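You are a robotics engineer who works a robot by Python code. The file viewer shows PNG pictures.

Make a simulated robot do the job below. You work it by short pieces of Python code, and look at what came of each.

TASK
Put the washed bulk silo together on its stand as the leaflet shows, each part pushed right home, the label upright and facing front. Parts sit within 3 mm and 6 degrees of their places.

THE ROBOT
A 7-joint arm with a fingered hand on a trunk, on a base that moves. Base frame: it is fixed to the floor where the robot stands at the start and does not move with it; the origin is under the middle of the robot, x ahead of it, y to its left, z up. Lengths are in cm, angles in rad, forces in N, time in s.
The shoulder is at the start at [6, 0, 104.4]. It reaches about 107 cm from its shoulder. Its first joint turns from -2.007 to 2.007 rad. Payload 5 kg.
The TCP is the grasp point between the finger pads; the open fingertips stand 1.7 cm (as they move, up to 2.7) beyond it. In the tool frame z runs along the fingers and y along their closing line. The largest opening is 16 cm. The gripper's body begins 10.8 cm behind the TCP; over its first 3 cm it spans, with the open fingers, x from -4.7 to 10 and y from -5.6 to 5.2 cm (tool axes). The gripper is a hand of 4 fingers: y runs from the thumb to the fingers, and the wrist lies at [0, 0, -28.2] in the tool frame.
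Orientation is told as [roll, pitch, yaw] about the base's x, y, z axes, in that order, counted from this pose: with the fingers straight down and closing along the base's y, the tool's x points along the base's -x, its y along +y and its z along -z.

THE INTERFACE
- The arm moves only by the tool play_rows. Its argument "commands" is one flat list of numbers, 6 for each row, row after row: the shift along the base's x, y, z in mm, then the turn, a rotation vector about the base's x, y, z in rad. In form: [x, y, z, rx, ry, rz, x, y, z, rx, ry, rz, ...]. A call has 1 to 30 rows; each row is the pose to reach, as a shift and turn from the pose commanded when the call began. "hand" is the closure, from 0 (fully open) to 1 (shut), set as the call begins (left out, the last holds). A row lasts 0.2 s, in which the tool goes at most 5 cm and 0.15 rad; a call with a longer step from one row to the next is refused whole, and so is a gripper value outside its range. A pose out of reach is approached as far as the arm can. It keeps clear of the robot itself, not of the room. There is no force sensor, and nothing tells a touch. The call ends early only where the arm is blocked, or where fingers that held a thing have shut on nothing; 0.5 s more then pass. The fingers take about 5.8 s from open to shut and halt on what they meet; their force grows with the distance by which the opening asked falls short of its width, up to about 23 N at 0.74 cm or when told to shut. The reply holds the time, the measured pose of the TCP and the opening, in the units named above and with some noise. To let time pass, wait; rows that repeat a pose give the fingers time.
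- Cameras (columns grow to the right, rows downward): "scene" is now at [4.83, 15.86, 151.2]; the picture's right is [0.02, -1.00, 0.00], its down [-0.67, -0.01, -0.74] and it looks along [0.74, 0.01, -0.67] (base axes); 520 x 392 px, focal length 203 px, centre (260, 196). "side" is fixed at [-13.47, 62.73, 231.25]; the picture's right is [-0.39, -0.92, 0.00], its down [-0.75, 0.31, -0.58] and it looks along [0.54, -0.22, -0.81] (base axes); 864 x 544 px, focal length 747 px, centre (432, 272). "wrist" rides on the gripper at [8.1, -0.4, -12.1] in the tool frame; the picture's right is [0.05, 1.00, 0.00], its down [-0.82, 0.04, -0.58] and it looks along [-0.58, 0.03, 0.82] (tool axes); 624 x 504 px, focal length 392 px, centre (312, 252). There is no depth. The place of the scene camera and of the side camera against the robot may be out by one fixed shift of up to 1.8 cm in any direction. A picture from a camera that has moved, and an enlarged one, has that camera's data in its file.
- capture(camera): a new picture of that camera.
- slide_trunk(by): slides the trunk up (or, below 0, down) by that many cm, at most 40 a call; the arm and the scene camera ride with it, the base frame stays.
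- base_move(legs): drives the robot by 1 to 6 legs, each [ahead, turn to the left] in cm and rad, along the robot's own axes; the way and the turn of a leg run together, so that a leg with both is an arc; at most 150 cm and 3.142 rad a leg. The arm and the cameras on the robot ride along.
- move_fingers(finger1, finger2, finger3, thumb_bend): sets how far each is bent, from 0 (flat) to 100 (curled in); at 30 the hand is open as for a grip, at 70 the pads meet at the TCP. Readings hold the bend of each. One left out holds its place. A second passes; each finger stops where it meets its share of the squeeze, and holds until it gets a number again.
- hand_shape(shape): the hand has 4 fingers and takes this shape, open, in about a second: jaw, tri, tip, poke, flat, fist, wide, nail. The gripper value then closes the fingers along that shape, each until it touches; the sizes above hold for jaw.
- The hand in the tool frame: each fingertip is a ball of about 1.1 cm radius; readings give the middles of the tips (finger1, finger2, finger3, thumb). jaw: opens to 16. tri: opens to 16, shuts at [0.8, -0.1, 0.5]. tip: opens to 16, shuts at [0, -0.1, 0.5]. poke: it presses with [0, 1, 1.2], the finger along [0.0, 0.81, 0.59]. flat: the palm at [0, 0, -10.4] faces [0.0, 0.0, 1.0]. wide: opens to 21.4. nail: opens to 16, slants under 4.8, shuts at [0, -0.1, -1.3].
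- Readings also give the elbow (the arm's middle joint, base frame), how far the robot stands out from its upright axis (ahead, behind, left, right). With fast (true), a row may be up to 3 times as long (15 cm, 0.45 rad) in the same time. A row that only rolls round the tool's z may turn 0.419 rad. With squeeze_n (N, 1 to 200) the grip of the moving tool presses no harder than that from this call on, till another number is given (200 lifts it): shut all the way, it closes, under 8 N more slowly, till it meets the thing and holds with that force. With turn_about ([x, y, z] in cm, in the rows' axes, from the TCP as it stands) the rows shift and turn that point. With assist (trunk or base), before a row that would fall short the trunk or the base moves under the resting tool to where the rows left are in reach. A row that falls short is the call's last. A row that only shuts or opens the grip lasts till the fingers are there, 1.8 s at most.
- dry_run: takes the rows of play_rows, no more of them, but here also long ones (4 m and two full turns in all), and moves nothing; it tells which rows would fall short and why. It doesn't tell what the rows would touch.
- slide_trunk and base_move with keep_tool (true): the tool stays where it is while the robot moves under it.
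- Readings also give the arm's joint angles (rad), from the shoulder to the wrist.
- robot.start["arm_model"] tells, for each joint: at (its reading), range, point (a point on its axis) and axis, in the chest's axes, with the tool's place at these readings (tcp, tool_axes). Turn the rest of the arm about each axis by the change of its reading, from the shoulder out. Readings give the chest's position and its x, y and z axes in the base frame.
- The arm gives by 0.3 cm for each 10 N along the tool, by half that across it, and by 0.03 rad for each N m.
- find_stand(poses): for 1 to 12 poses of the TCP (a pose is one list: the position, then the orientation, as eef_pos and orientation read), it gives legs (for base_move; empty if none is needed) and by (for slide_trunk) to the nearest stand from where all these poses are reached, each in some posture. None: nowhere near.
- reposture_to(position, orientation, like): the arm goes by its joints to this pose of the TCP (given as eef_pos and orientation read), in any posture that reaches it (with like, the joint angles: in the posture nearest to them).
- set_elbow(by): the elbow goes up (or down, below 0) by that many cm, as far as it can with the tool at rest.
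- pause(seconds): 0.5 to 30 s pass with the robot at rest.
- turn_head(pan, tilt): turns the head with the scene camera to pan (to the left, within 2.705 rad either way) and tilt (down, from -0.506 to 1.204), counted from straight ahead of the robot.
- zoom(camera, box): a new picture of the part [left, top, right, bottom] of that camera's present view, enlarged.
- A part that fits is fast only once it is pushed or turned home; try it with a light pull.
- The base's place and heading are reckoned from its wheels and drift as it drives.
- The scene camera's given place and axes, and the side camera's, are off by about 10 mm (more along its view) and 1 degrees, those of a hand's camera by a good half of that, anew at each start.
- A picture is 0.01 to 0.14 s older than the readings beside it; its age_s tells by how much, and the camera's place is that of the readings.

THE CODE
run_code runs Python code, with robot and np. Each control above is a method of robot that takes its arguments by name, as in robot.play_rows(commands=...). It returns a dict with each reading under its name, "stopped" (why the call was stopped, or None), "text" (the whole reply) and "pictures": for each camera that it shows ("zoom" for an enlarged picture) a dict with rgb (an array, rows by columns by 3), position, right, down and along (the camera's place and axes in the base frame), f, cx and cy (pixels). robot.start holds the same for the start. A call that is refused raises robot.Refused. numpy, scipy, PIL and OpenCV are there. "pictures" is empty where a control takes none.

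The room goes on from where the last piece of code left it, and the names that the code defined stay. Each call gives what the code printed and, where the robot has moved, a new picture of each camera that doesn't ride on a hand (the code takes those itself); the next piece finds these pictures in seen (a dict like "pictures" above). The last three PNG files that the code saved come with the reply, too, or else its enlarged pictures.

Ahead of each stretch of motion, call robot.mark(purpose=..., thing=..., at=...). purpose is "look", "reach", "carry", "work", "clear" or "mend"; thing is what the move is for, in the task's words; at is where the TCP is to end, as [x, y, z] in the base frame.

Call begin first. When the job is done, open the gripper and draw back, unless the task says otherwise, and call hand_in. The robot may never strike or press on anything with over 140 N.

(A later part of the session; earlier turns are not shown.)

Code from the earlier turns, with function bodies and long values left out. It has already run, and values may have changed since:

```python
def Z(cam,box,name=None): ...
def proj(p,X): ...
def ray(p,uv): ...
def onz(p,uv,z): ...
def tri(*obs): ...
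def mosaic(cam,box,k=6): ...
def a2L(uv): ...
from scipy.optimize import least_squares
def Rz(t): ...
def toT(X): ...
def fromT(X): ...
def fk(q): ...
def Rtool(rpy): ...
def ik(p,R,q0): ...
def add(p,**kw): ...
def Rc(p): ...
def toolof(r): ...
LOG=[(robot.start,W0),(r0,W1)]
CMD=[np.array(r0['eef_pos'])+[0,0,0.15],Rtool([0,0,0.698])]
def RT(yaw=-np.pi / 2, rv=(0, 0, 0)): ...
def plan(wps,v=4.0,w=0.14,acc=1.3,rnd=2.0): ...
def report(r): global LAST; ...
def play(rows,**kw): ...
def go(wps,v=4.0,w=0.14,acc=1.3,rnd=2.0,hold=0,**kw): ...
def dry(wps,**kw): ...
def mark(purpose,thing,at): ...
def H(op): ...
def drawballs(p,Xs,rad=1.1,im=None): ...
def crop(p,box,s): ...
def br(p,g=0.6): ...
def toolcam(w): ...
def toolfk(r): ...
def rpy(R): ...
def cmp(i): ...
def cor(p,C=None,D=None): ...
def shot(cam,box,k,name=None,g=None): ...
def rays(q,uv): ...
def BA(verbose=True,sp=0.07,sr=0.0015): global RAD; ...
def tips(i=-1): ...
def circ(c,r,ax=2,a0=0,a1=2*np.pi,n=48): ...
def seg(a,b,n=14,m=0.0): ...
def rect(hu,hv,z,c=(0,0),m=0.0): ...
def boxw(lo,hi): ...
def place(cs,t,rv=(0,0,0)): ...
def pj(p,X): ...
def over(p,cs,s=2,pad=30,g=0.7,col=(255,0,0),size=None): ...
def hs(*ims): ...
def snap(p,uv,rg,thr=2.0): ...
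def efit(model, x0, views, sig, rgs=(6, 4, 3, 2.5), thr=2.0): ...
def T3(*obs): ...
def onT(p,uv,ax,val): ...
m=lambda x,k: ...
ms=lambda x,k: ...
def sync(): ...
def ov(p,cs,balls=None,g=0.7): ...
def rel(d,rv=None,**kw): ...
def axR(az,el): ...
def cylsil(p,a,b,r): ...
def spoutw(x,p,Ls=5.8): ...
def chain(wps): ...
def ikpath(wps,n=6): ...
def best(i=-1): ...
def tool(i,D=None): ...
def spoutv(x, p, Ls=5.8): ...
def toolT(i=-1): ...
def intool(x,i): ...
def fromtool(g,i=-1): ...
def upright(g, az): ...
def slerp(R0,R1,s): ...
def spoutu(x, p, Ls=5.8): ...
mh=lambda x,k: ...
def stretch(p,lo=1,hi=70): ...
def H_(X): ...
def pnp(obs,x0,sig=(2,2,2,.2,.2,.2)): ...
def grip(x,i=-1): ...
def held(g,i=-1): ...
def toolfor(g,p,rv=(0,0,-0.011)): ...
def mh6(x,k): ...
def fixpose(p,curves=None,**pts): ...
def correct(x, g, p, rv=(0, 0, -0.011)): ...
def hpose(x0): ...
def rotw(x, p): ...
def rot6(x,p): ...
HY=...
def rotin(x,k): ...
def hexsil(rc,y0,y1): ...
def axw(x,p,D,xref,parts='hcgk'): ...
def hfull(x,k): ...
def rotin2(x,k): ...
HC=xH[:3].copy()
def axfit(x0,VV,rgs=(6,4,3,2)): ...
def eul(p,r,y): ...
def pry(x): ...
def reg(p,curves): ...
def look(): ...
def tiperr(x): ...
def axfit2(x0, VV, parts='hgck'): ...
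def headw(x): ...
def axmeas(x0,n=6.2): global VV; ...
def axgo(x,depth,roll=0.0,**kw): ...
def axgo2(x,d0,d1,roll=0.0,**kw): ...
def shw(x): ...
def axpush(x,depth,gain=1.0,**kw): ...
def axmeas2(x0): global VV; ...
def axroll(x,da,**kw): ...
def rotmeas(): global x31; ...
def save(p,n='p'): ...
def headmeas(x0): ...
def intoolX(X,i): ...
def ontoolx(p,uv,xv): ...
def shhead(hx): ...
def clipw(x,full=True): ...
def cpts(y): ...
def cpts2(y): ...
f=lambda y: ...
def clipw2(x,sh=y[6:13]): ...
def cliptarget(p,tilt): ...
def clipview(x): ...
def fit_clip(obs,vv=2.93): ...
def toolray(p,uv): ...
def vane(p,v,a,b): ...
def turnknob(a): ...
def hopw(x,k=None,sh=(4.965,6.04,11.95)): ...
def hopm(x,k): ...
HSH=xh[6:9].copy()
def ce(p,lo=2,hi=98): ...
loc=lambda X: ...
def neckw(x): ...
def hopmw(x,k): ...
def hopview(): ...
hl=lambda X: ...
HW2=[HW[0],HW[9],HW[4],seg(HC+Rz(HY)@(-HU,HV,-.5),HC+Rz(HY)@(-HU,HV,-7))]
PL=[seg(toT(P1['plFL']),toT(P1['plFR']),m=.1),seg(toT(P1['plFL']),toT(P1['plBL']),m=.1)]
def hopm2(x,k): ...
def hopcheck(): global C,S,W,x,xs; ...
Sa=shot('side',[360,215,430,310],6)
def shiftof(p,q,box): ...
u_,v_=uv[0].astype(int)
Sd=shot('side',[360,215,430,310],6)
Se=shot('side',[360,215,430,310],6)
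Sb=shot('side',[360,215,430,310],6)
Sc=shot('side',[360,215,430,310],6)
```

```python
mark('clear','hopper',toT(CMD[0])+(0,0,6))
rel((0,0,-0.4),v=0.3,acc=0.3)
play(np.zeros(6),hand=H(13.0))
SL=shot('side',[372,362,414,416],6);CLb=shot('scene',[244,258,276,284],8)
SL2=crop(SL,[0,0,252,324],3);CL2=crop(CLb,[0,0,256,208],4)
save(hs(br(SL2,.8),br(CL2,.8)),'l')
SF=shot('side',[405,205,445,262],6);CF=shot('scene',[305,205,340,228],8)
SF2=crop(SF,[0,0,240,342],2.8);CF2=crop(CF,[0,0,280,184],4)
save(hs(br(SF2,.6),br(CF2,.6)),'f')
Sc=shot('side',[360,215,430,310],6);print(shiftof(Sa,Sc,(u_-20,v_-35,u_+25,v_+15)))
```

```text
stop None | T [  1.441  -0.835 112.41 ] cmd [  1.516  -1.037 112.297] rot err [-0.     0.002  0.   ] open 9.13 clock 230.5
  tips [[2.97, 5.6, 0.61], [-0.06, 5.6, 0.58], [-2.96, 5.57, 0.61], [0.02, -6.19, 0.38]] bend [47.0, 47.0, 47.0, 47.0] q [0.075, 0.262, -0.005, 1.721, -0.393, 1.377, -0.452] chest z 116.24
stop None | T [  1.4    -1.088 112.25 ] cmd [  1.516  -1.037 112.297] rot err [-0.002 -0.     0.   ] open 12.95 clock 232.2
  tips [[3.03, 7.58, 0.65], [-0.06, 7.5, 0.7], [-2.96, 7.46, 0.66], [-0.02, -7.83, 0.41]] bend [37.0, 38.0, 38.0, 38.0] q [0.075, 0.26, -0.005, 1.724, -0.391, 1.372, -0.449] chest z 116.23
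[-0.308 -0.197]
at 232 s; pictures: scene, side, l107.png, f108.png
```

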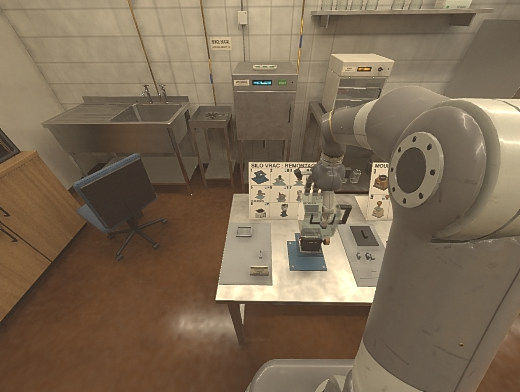

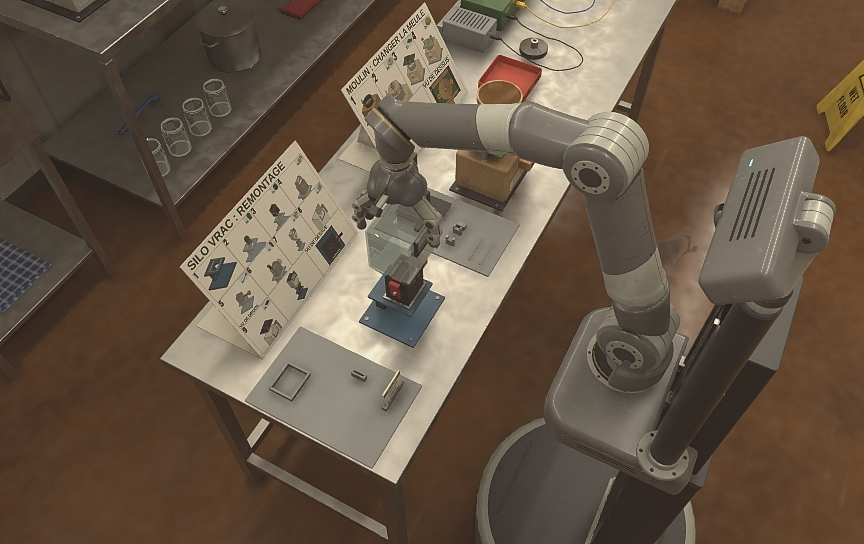

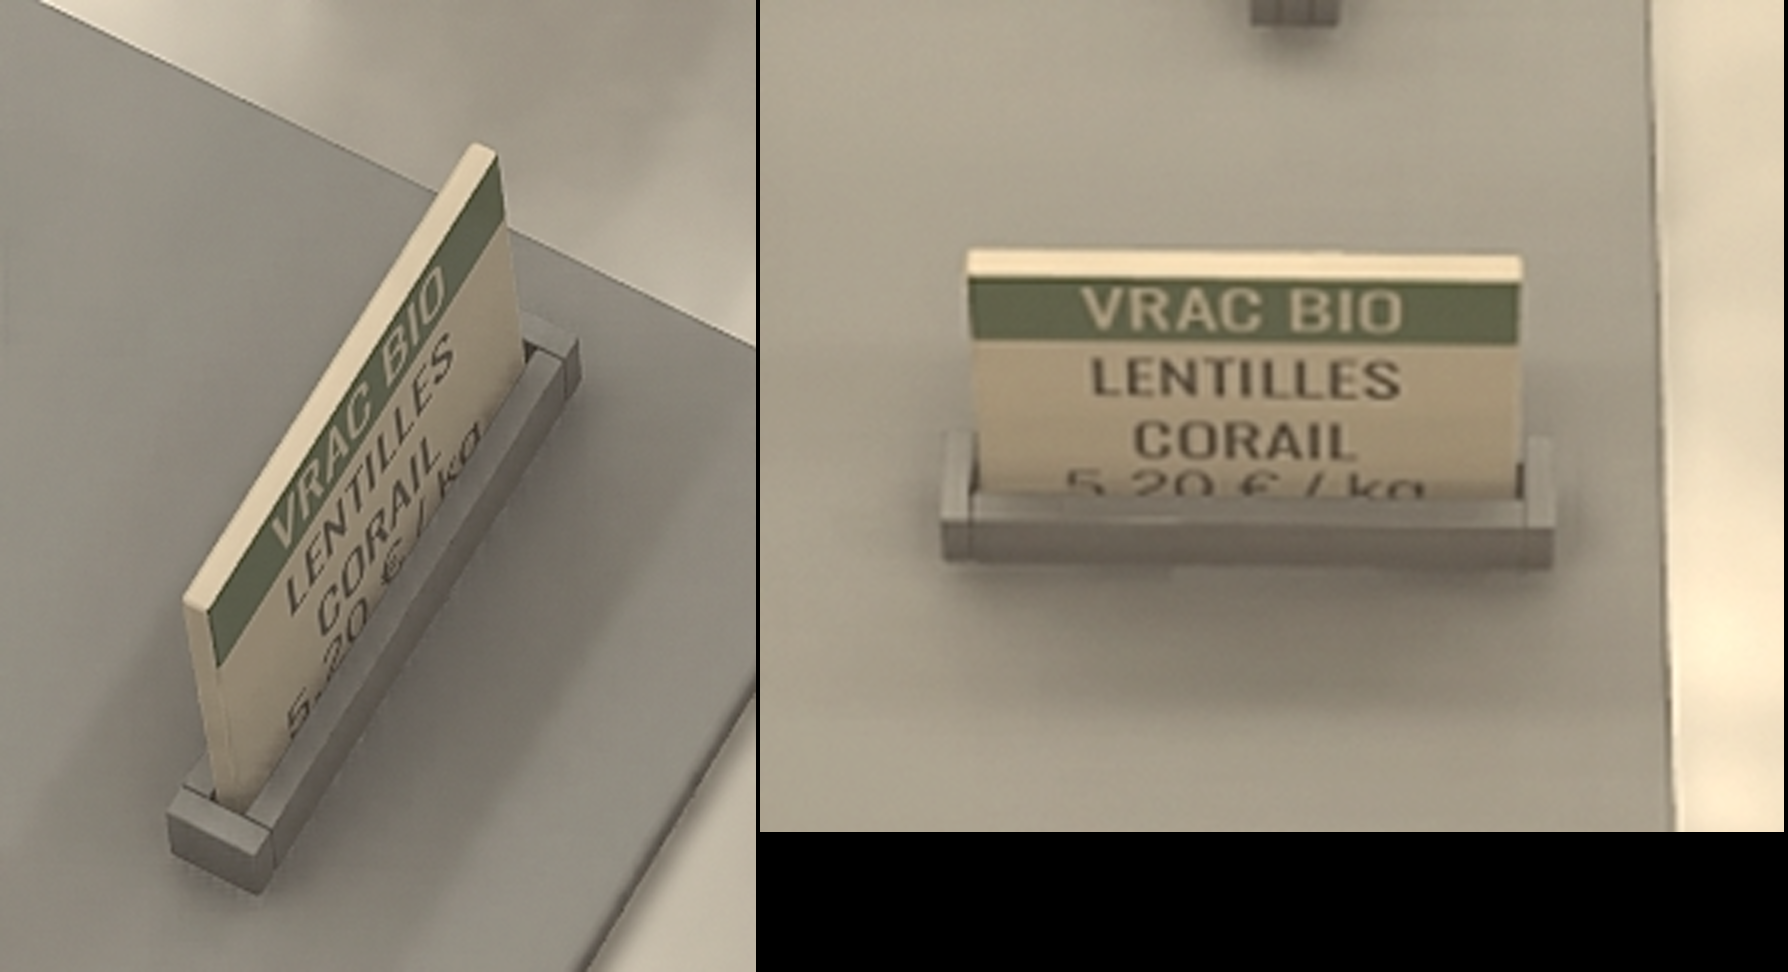

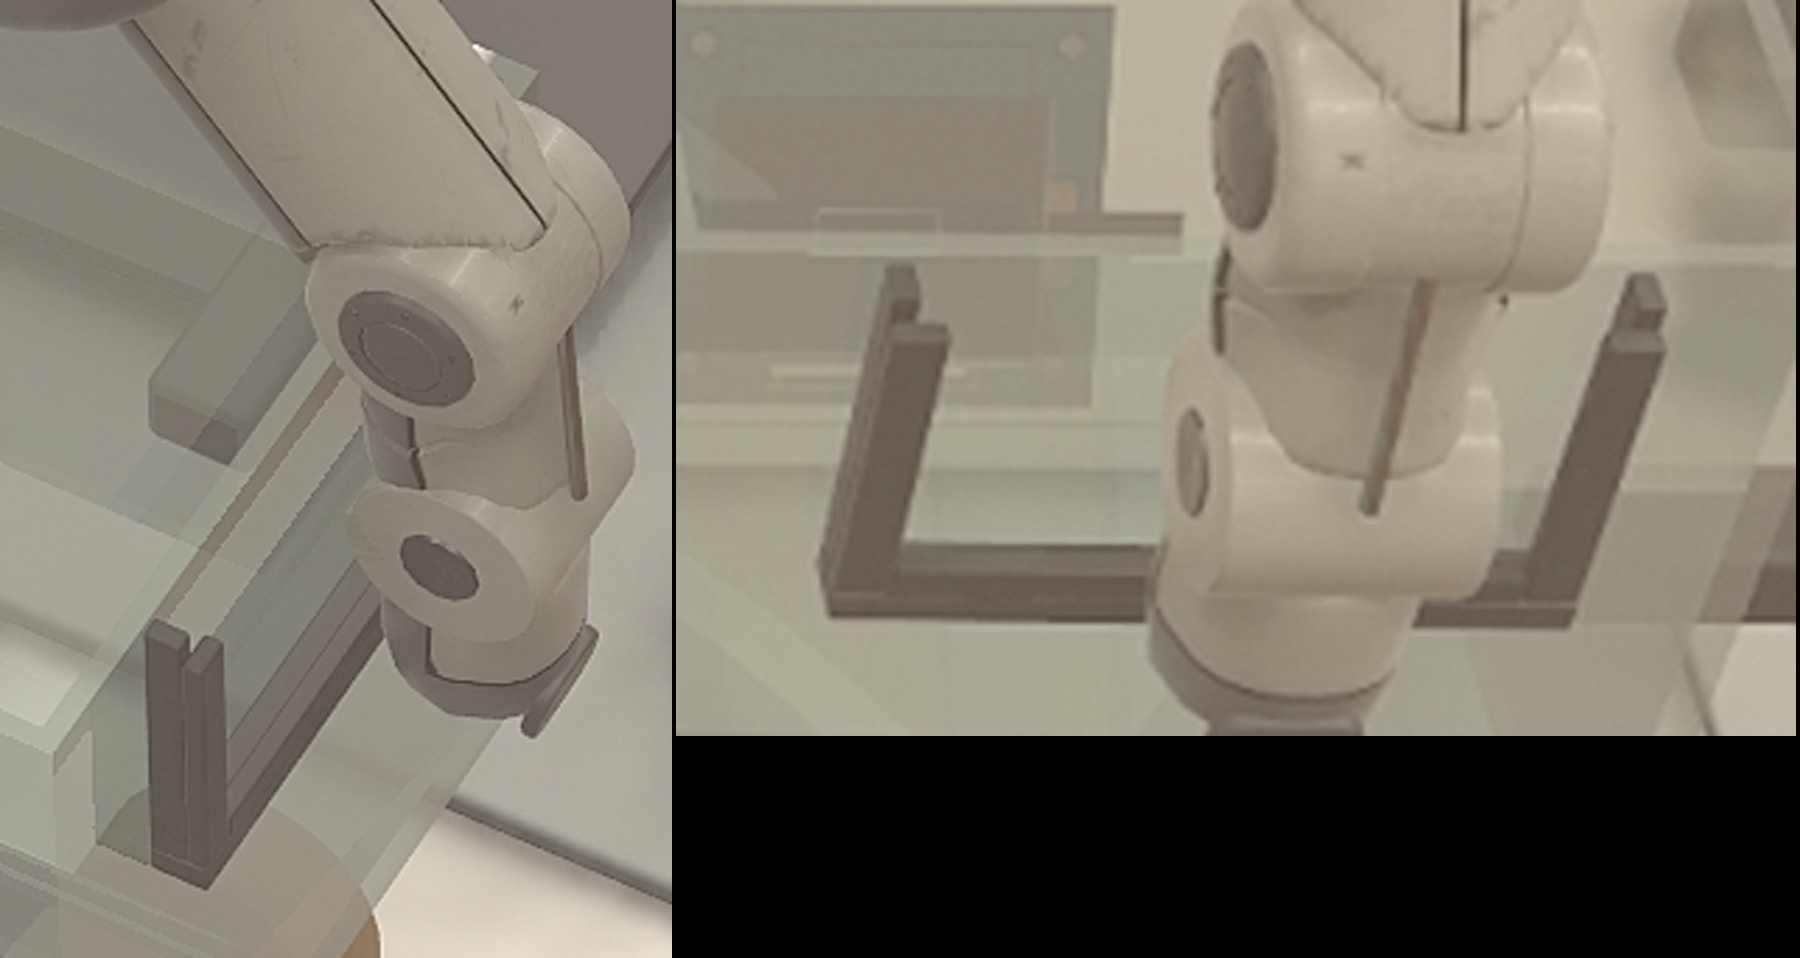

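```python
for k,(a_,b_) in dict(LB=((181,603),(207,248)),LF=((207,613),(207,277)),RB=((473,141),(762,255)),RF=((497,153),(763,283)),hFL=((257,855),(180,518)),hFLb=((261,895),(184,561)),hFR=((579,338),(794,527))).items(): print(k,*T3((SL2,a_),(CL2,b_)))
print('edge low',onT(SL2,(215,800),1,23.55),onT(SL2,(238,812),1,23.55))
W,S,C=hopview();reg(C,HW2[:3]+PL)
xs=efit(hopm2,np.r_[HC+(0,0,17),0,0,HY],[S,C],[.1,.1,.05,.003,.003,.01],rgs=(4,3,2),thr=1)
xw=efit(hopmw,xs,[W],[.3,.3,.3,.003,.003,.01],rgs=(5,3,2),thr=1)
WF=shot('wrist',[120,95,220,180],6);WF2=crop(WF,[0,0,600,510],1.5);WG=shot('wrist',[150,235,230,335],6);WG2=crop(WG,[0,0,480,600],1.4);save(hs(br(WF2,.6),br(WG2,.6)),'w')
ll=lambda X,x_=xs:((X-x_[:3])@Rz(x_[5])).round(3)
vL=xs[1]+3.83+5.3*0.018
for k,uv in dict(postTB=(146,630),postTF=(181,646),stripTB=(186,667),stripTF=(203,674),botB=(153,866),botF=(207,889),floorB=(153,852),floorF=(207,875)).items(): print(k,ll(onT(SF2,uv,1,vL)))
```

```text
LB [-6.595 23.58  86.719] [0.0, 0.0]
LF [-6.948 23.555 86.691] [0.03, 0.03]
RB [-6.658 16.59  86.7  ] [0.01, 0.01]
RF [-6.988 16.577 86.633] [0.03, 0.03]
hFL [-7.644 24.075 81.826] [0.02, 0.02]
hFLb [-7.637 24.068 80.677] [0.03, 0.03]
hFR [-7.692 16.109 81.714] [0.01, 0.01]
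edge low [-6.733 23.55  81.522] [-7.052 23.55  81.5  ]
reg [-0.406  1.043]
fit [  1.338  -1.02  114.384   0.001   0.005  -0.018] [(59, 0.25), (65, 0.25)]
fit [  1.344  -0.984 114.411  -0.008   0.009  -0.025] [(66, 0.48)]
postTB [-5.066  3.837 -0.042]
postTF [-5.535  3.829 -0.071]
stripTB [-5.595  3.828 -0.437]
stripTF [-5.823  3.824 -0.436]
botB [-5.064  3.837 -4.662]
botF [-5.806  3.824 -4.668]
floorB [-5.07   3.837 -4.378]
floorF [-5.81   3.824 -4.384]
at 232 s; pictures: w109.png
```

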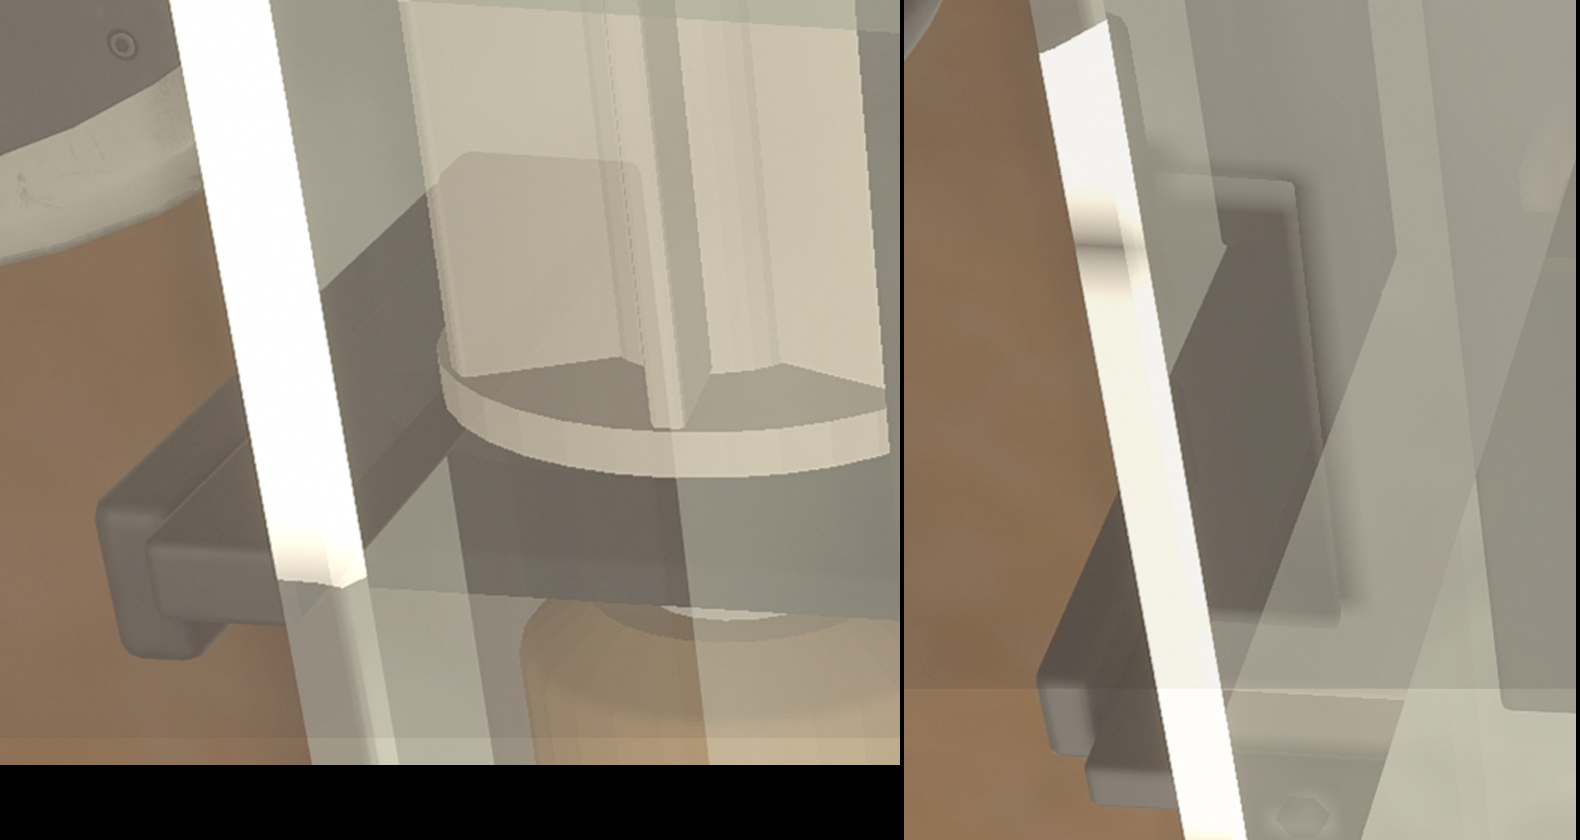

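```python
zt=xs[2]
print([ll(onT(p,uv,2,zt)).tolist() for p,uv in((WF2,(148,545)),(WF2,(163,616)),(WG2,(184,765)),(WG2,(190,805)),(WF2,(277,575)),(WG2,(272,785)))])
XH=xs.copy()
rel((0,0,6.0),v=2.4,acc=0.9,squeeze_n=200)
RL=RT(-np.pi/2-0.008,(0,-0.055,0));pl=np.array([-6.85,20.07,86.35])
mark('reach','label',pl)
wps=[((-4,14,118),RL),((-6.85,20.07,108),RL),(pl+(0,0,3.2),RL)];dry(wps,v=3.2,acc=0.9,rnd=2.0)
go(wps,v=3.2,acc=0.9,rnd=2.0,hand=H(2.6))
print([toT(t) for t in tips()],toolT()[0])
LSH=np.array([0.165,3.495,6.2])
def labw(x,sh=None):
    a,b,h=LSH if sh is None else sh
    return place(boxw((-a,-b,-h),(a,b,0)),x[:3],x[3:6])
xl=np.r_[-6.8,20.075,86.69,0,0.023,-0.008]
W=shot('wrist',[130,0,500,330],2.6);save(ov(W,labw(xl),balls=[0,1,2,3]),'w')
```

```text
[[-5.605, 3.809, 0.0], [-5.604, 3.556, 0.0], [-5.599, -3.485, 0.0], [-5.611, -3.765, 0.0], [-5.19, 3.729, 0.0], [-5.188, -3.596, 0.0]]
stop None | T [  1.517  -0.885 118.21 ] cmd [  1.516  -1.037 118.297] rot err [-0.002 -0.     0.   ] open 12.94 clock 233.6
  tips [[3.03, 7.58, 0.65], [-0.06, 7.5, 0.7], [-2.96, 7.46, 0.66], [-0.02, -7.83, 0.41]] bend [37.0, 38.0, 38.0, 38.0] q [0.072, 0.223, -0.007, 1.618, -0.457, 1.55, -0.517] chest z 116.23
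19 every row is in reach
fingertips at the last pose, as now bent (base frame): [[63.7, 49.4, 89.3], [65.5, 47.0, 89.2], [67.5, 44.7, 89.2], [53.7, 37.3, 88.7]]
stop None | T [-6.903 20.248 89.33 ] cmd [-6.85 20.07 89.55] rot err [0.003 0.002 0.005] open 2.71 clock 237.8
  tips [[3.07, 2.34, 0.58], [-0.05, 2.34, 0.58], [-3.07, 2.26, 0.61], [-0.1, -2.58, 0.37]] bend [64.0, 64.0, 64.0, 63.0] q [-0.269, 0.471, 0.136, 2.133, -0.316, 0.578, 0.394] chest z 116.23
[array([-4.591, 23.21 , 88.809]), array([-4.602, 20.09 , 88.805]), array([-4.69 , 17.07 , 88.766]), array([-9.526, 20.057, 88.755])] [-6.969 20.147 89.261]
at 238 s; pictures: scene, side, w110.png
```

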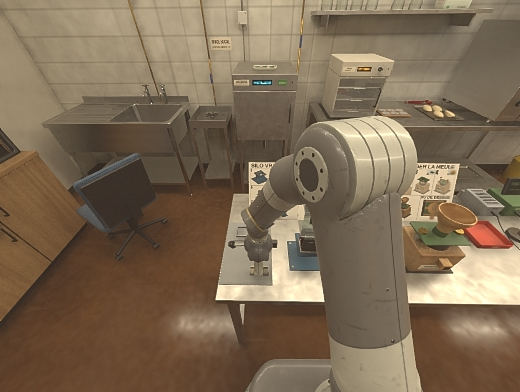

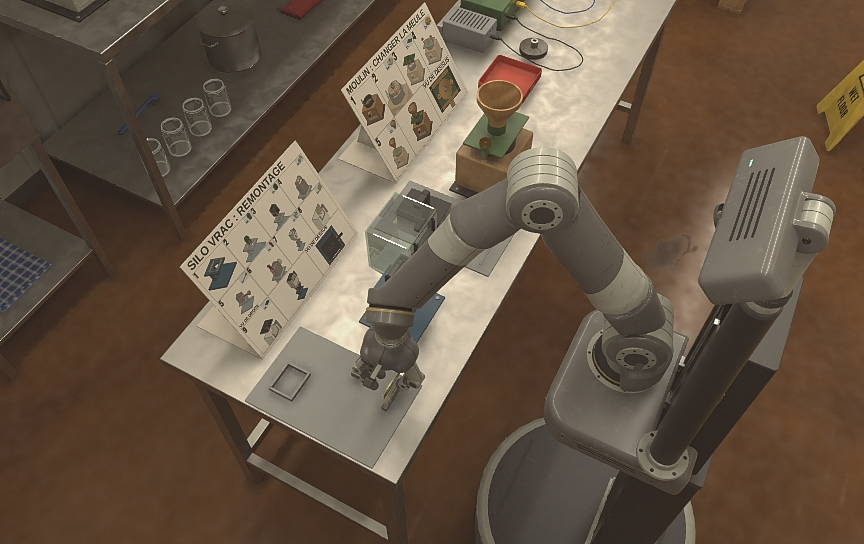

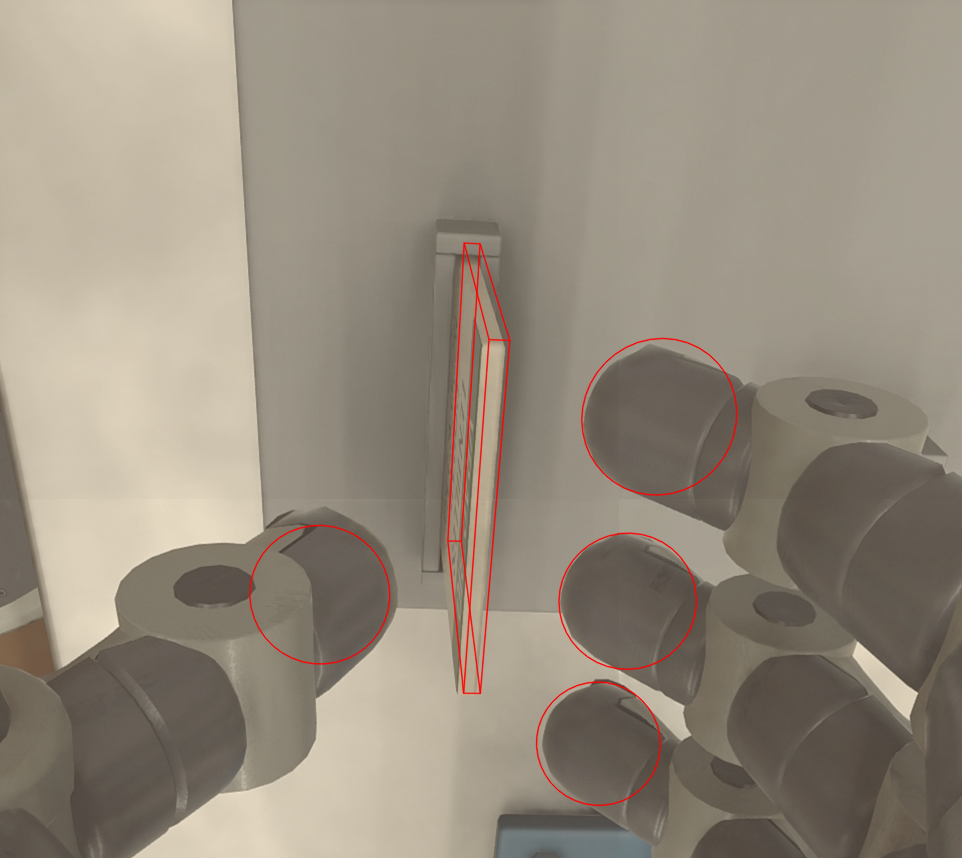

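```python
d=pl+(-0.08,0,0)-toolT()[0];print(d)
rel(d,v=1.4,acc=0.6,hand=H(1.5))
print([toT(t) for t in tips()],toolT()[0])
W=shot('wrist',[200,0,430,340],2.8);save(ov(W,labw(xl),balls=[0,1,2,3]),'w')
```

```text
[ 0.039 -0.077 -2.911]
stop None | T [-6.884 20.115 86.55 ] cmd [-6.811 19.993 86.639] rot err [0.003 0.002 0.005] open 1.43 clock 239.3
  tips [[2.95, 1.76, 0.65], [-0.01, 1.79, 0.69], [-2.99, 1.79, 0.64], [-0.05, -1.96, 0.42]] bend [66.0, 66.0, 66.0, 66.0] q [-0.281, 0.531, 0.12, 2.135, -0.314, 0.506, 0.428] chest z 116.39
[array([-5.183, 22.982, 86.085]), array([-5.162, 20.022, 86.04 ]), array([-5.176, 17.042, 86.084]), array([-8.921, 19.997, 86.112])] [-6.986 20.038 86.635]
at 239 s; pictures: scene, side, w111.png
```

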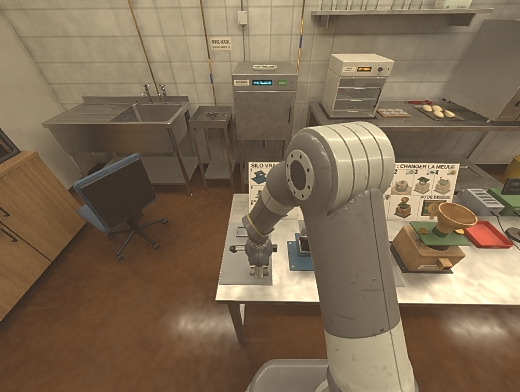

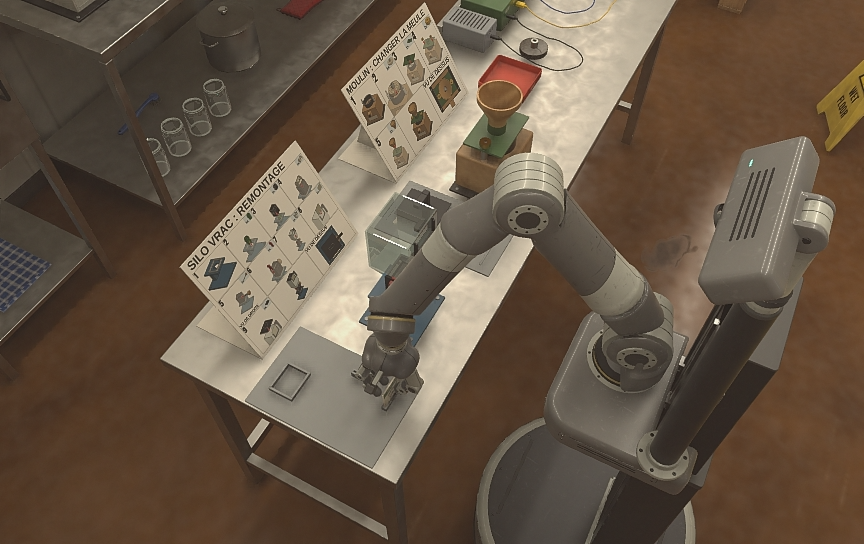

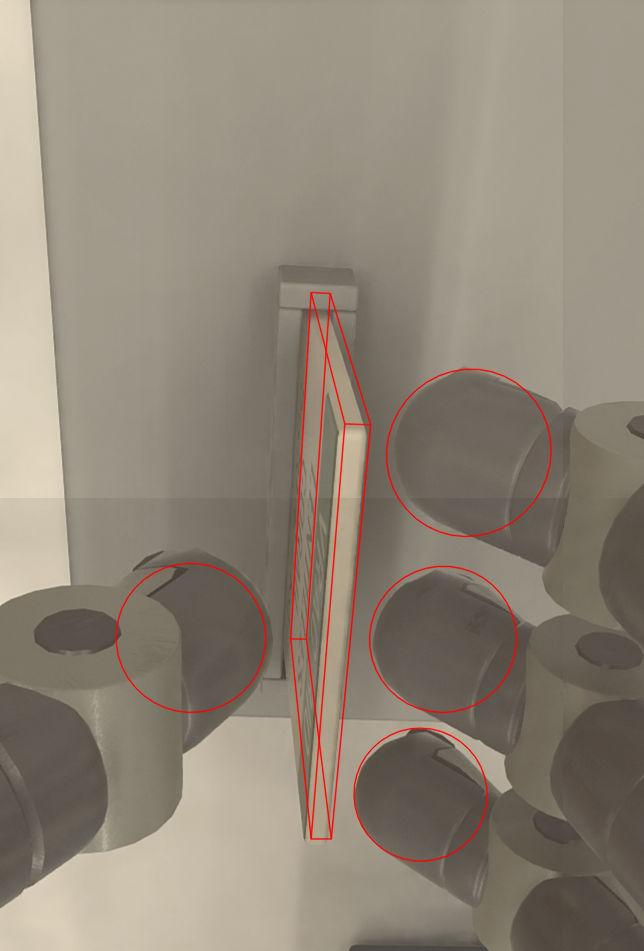

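```python
rel((0.08,0.02,-0.25),v=0.5,acc=0.5)
play(np.zeros(6),hand=1.0,squeeze_n=9)
print([toT(t) for t in tips()],toolT()[0])
W1_=shot('wrist',[200,0,430,340],2.8)
mark('carry','label',(-3.9,-0.93,116.0))
rel((0,0,2.5),v=1.0,acc=0.4)
print([toT(t) for t in tips()],toolT()[0])
W=shot('wrist',[200,0,430,340],2.8);x=np.r_[xl[:3]+toolT()[0]-toolT(-2)[0],xl[3:]]
S=shot('side',[365,345,425,416],6)
save(hs(ov(W1_,labw(xl)),br(W,.7),br(crop(S,[0,0,360,426],1.7),.7)),'w')
```

```text
stop None | T [-6.827 20.042 86.46 ] cmd [-6.731 20.013 86.389] rot err [0.003 0.002 0.005] open 1.44 clock 240.1
  tips [[2.95, 1.76, 0.65], [-0.01, 1.79, 0.69], [-2.99, 1.79, 0.64], [-0.05, -1.96, 0.42]] bend [66.0, 66.0, 66.0, 66.0] q [-0.264, 0.541, 0.14, 2.131, -0.344, 0.501, 0.456] chest z 116.46
stop None | T [-6.832 20.02  86.46 ] cmd [-6.731 20.013 86.389] rot err [0.003 0.002 0.005] open 0.07 clock 241.2
  tips [[3.02, 0.95, 0.59], [0.0, 1.0, 0.68], [-2.91, 0.99, 0.64], [-0.05, -1.3, 0.35]] bend [70.0, 70.0, 70.0, 69.0] q [-0.264, 0.541, 0.14, 2.131, -0.344, 0.501, 0.456] chest z 116.46
[array([-5.797, 23.097, 85.873]), array([-5.754, 20.077, 85.78 ]), array([-5.778, 17.167, 85.815]), array([-8.069, 20.036, 85.986])] [-6.789 20.08  86.406]
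stop None | T [-6.807 20.051 88.91 ] cmd [-6.731 20.013 88.889] rot err [0.003 0.002 0.005] open 0.07 clock 242.9
  tips [[3.02, 0.95, 0.59], [-0.02, 1.0, 0.55], [-2.91, 0.99, 0.64], [-0.05, -1.3, 0.35]] bend [70.0, 70.0, 70.0, 69.0] q [-0.248, 0.483, 0.157, 2.133, -0.34, 0.565, 0.419] chest z 116.46
[array([-5.77 , 23.026, 88.42 ]), array([-5.734, 19.986, 88.454]), array([-5.75 , 17.096, 88.356]), array([-8.041, 19.964, 88.531])] [-6.762 20.008 88.95 ]
at 243 s; pictures: scene, side, w112.png
```

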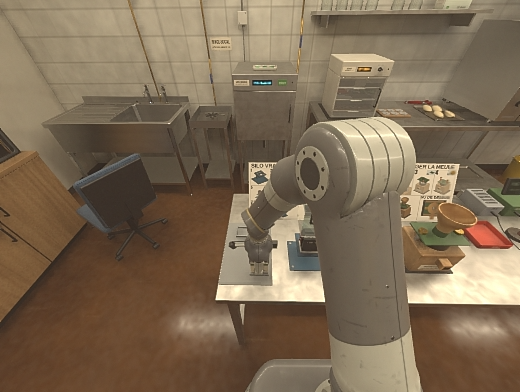

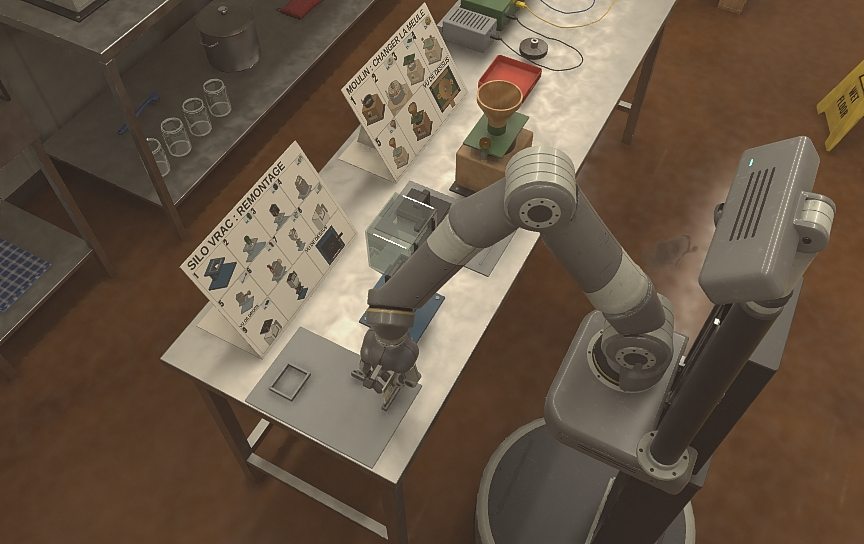

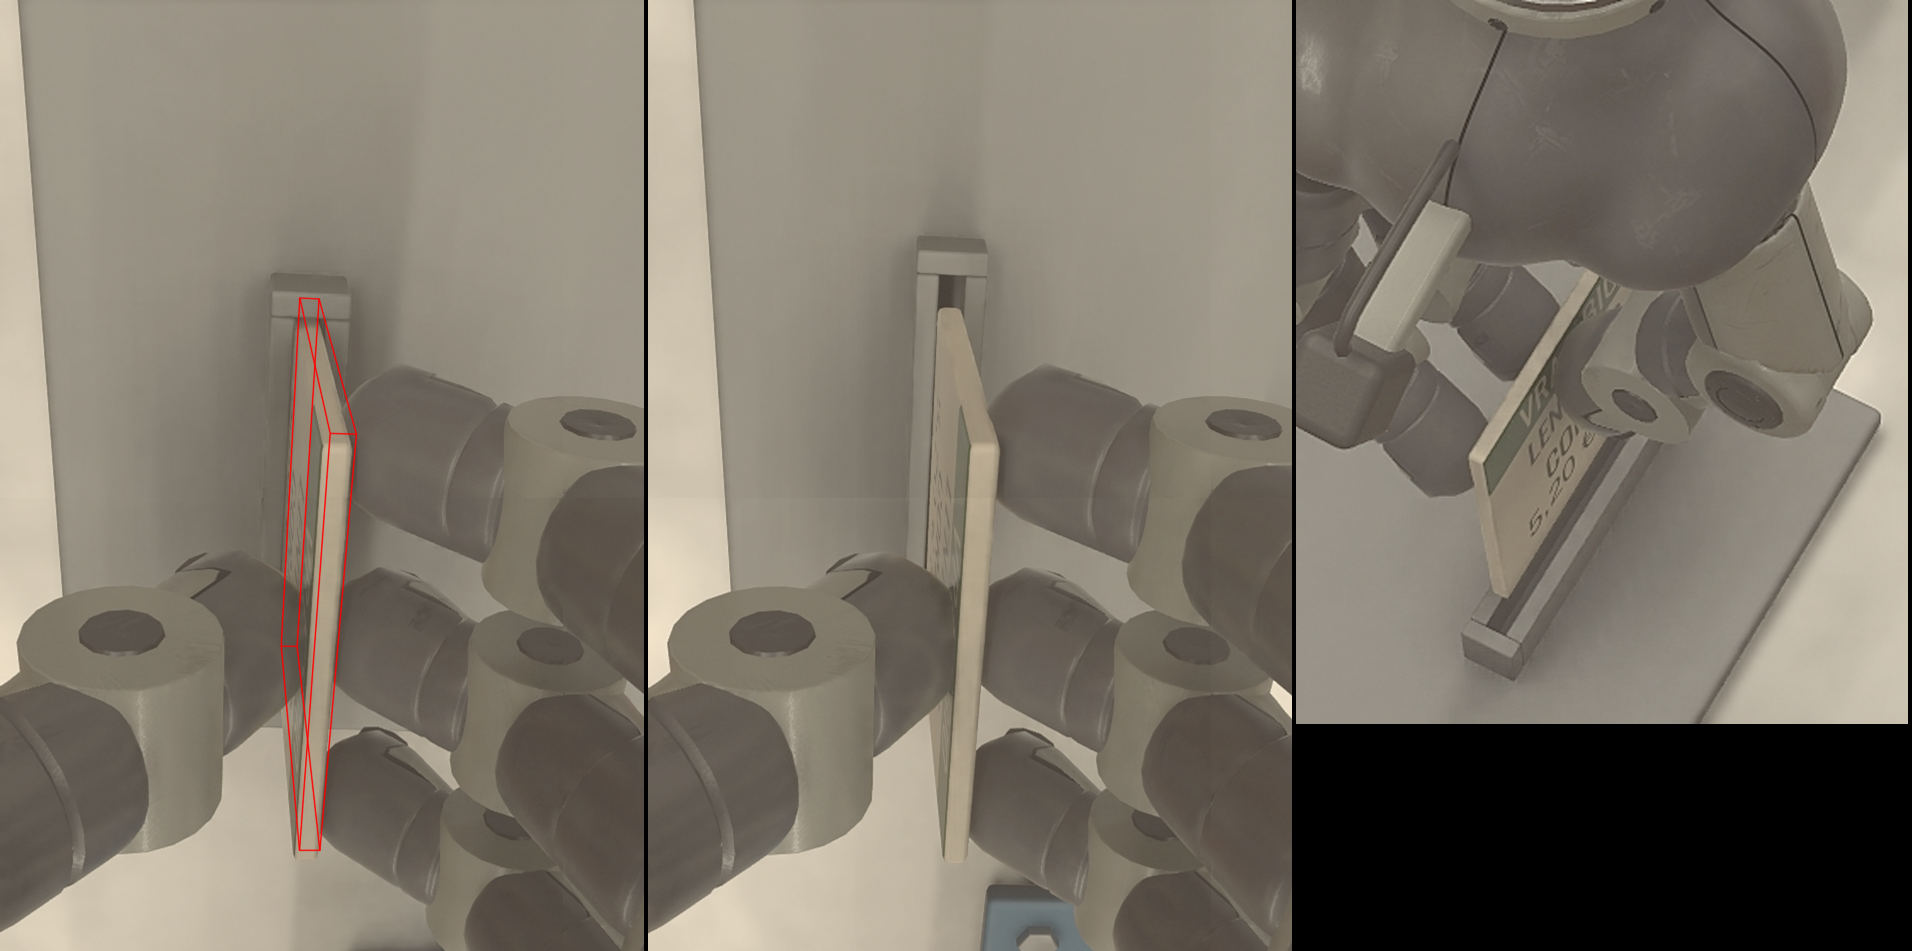

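```python
S2=crop(S,[0,0,360,426],1.7)
ob=[(W,(-1,1,0),(323,441)),(W,(1,1,0),(350,443)),(W,(-1,-1,0),(297,861)),(W,(1,-1,0),(318,862)),(W,(-1,1,-1),(290,308)),(W,(1,1,-1),(312,309)),(S2,(1,1,0),(172,459)),(S2,(-1,1,0),(186,464)),(S2,(1,1,-1),(197,593)),(S2,(-1,1,-1),(211,599))]
y0=np.r_[x,LSH];sg=np.r_[.3,.3,.05,.1,.1,.1,.05,.05,.1]
f=lambda y:np.concatenate([(pj(p,place([np.array([X])*y[6:]],y[:3],y[3:6])[0])[0]-uv)/1.5 for p,X,uv in ob]+[(y-y0)/sg])
s=least_squares(f,y0);print(s.x,np.sqrt(np.mean(s.fun**2)));x=s.x[:6];LSH=s.x[6:];gl=grip(x);WL0=W
SLOT=XH[:3]+Rz(HY)@np.array([-5.27,0,0]);print(SLOT)
wp=correct(x,gl,SLOT+(-0.15,0,LSH[2]+1.0),(0,0,HY));print(wp[0])
wps=[(-6.8,20,100),((-6,14,122.5),wp[1]),(wp[0]+(0,1,1.5),wp[1]),wp];dry(wps,v=3.0,acc=0.5,rnd=1.8)
go(wps,v=3.0,acc=0.5,rnd=1.8)
def labview():
    return shot('wrist',[200,0,430,340],2.8),shot('side',[395,175,455,255],6),shot('scene',[300,190,350,230],8)
W,S,C=labview();x=held(gl);print(x)
save(hs(ov(W,labw(x)+hopw(XH,sh=HSH)),br(W,.7)),'w');save(hs(br(crop(S,[0,0,360,480],1.9),.7),br(crop(C,[0,0,400,320],2.7),.7)),'s')
```

```text
[-6.815 19.85  89.236 -0.012  0.03  -0.001  0.173  3.547  6.277] 1.084653356224415
[ -3.931  -0.925 114.384]
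[ -3.986  -0.76  121.317]
23 every row is in reach
fingertips at the last pose, as now bent (base frame): [[74.2, 31.0, 120.8], [76.1, 28.7, 120.7], [78.0, 26.4, 120.7], [74.3, 27.3, 120.7]]
stop None | T [ -4.035  -0.814 121.24 ] cmd [ -3.986  -0.76  121.317] rot err [-0.002  0.003  0.002] open 0.21 clock 247.8
  tips [[3.02, 0.95, 0.59], [-0.02, 1.0, 0.55], [-2.91, 0.99, 0.64], [0.02, -1.31, 0.29]] bend [70.0, 70.0, 70.0, 69.0] q [0.068, 0.012, -0.028, 1.805, -0.408, 1.477, -0.506] chest z 116.46
[ -4.03   -0.913 121.544  -0.004   0.002  -0.019]
at 248 s; pictures: scene, side, w113.png, s114.png
```

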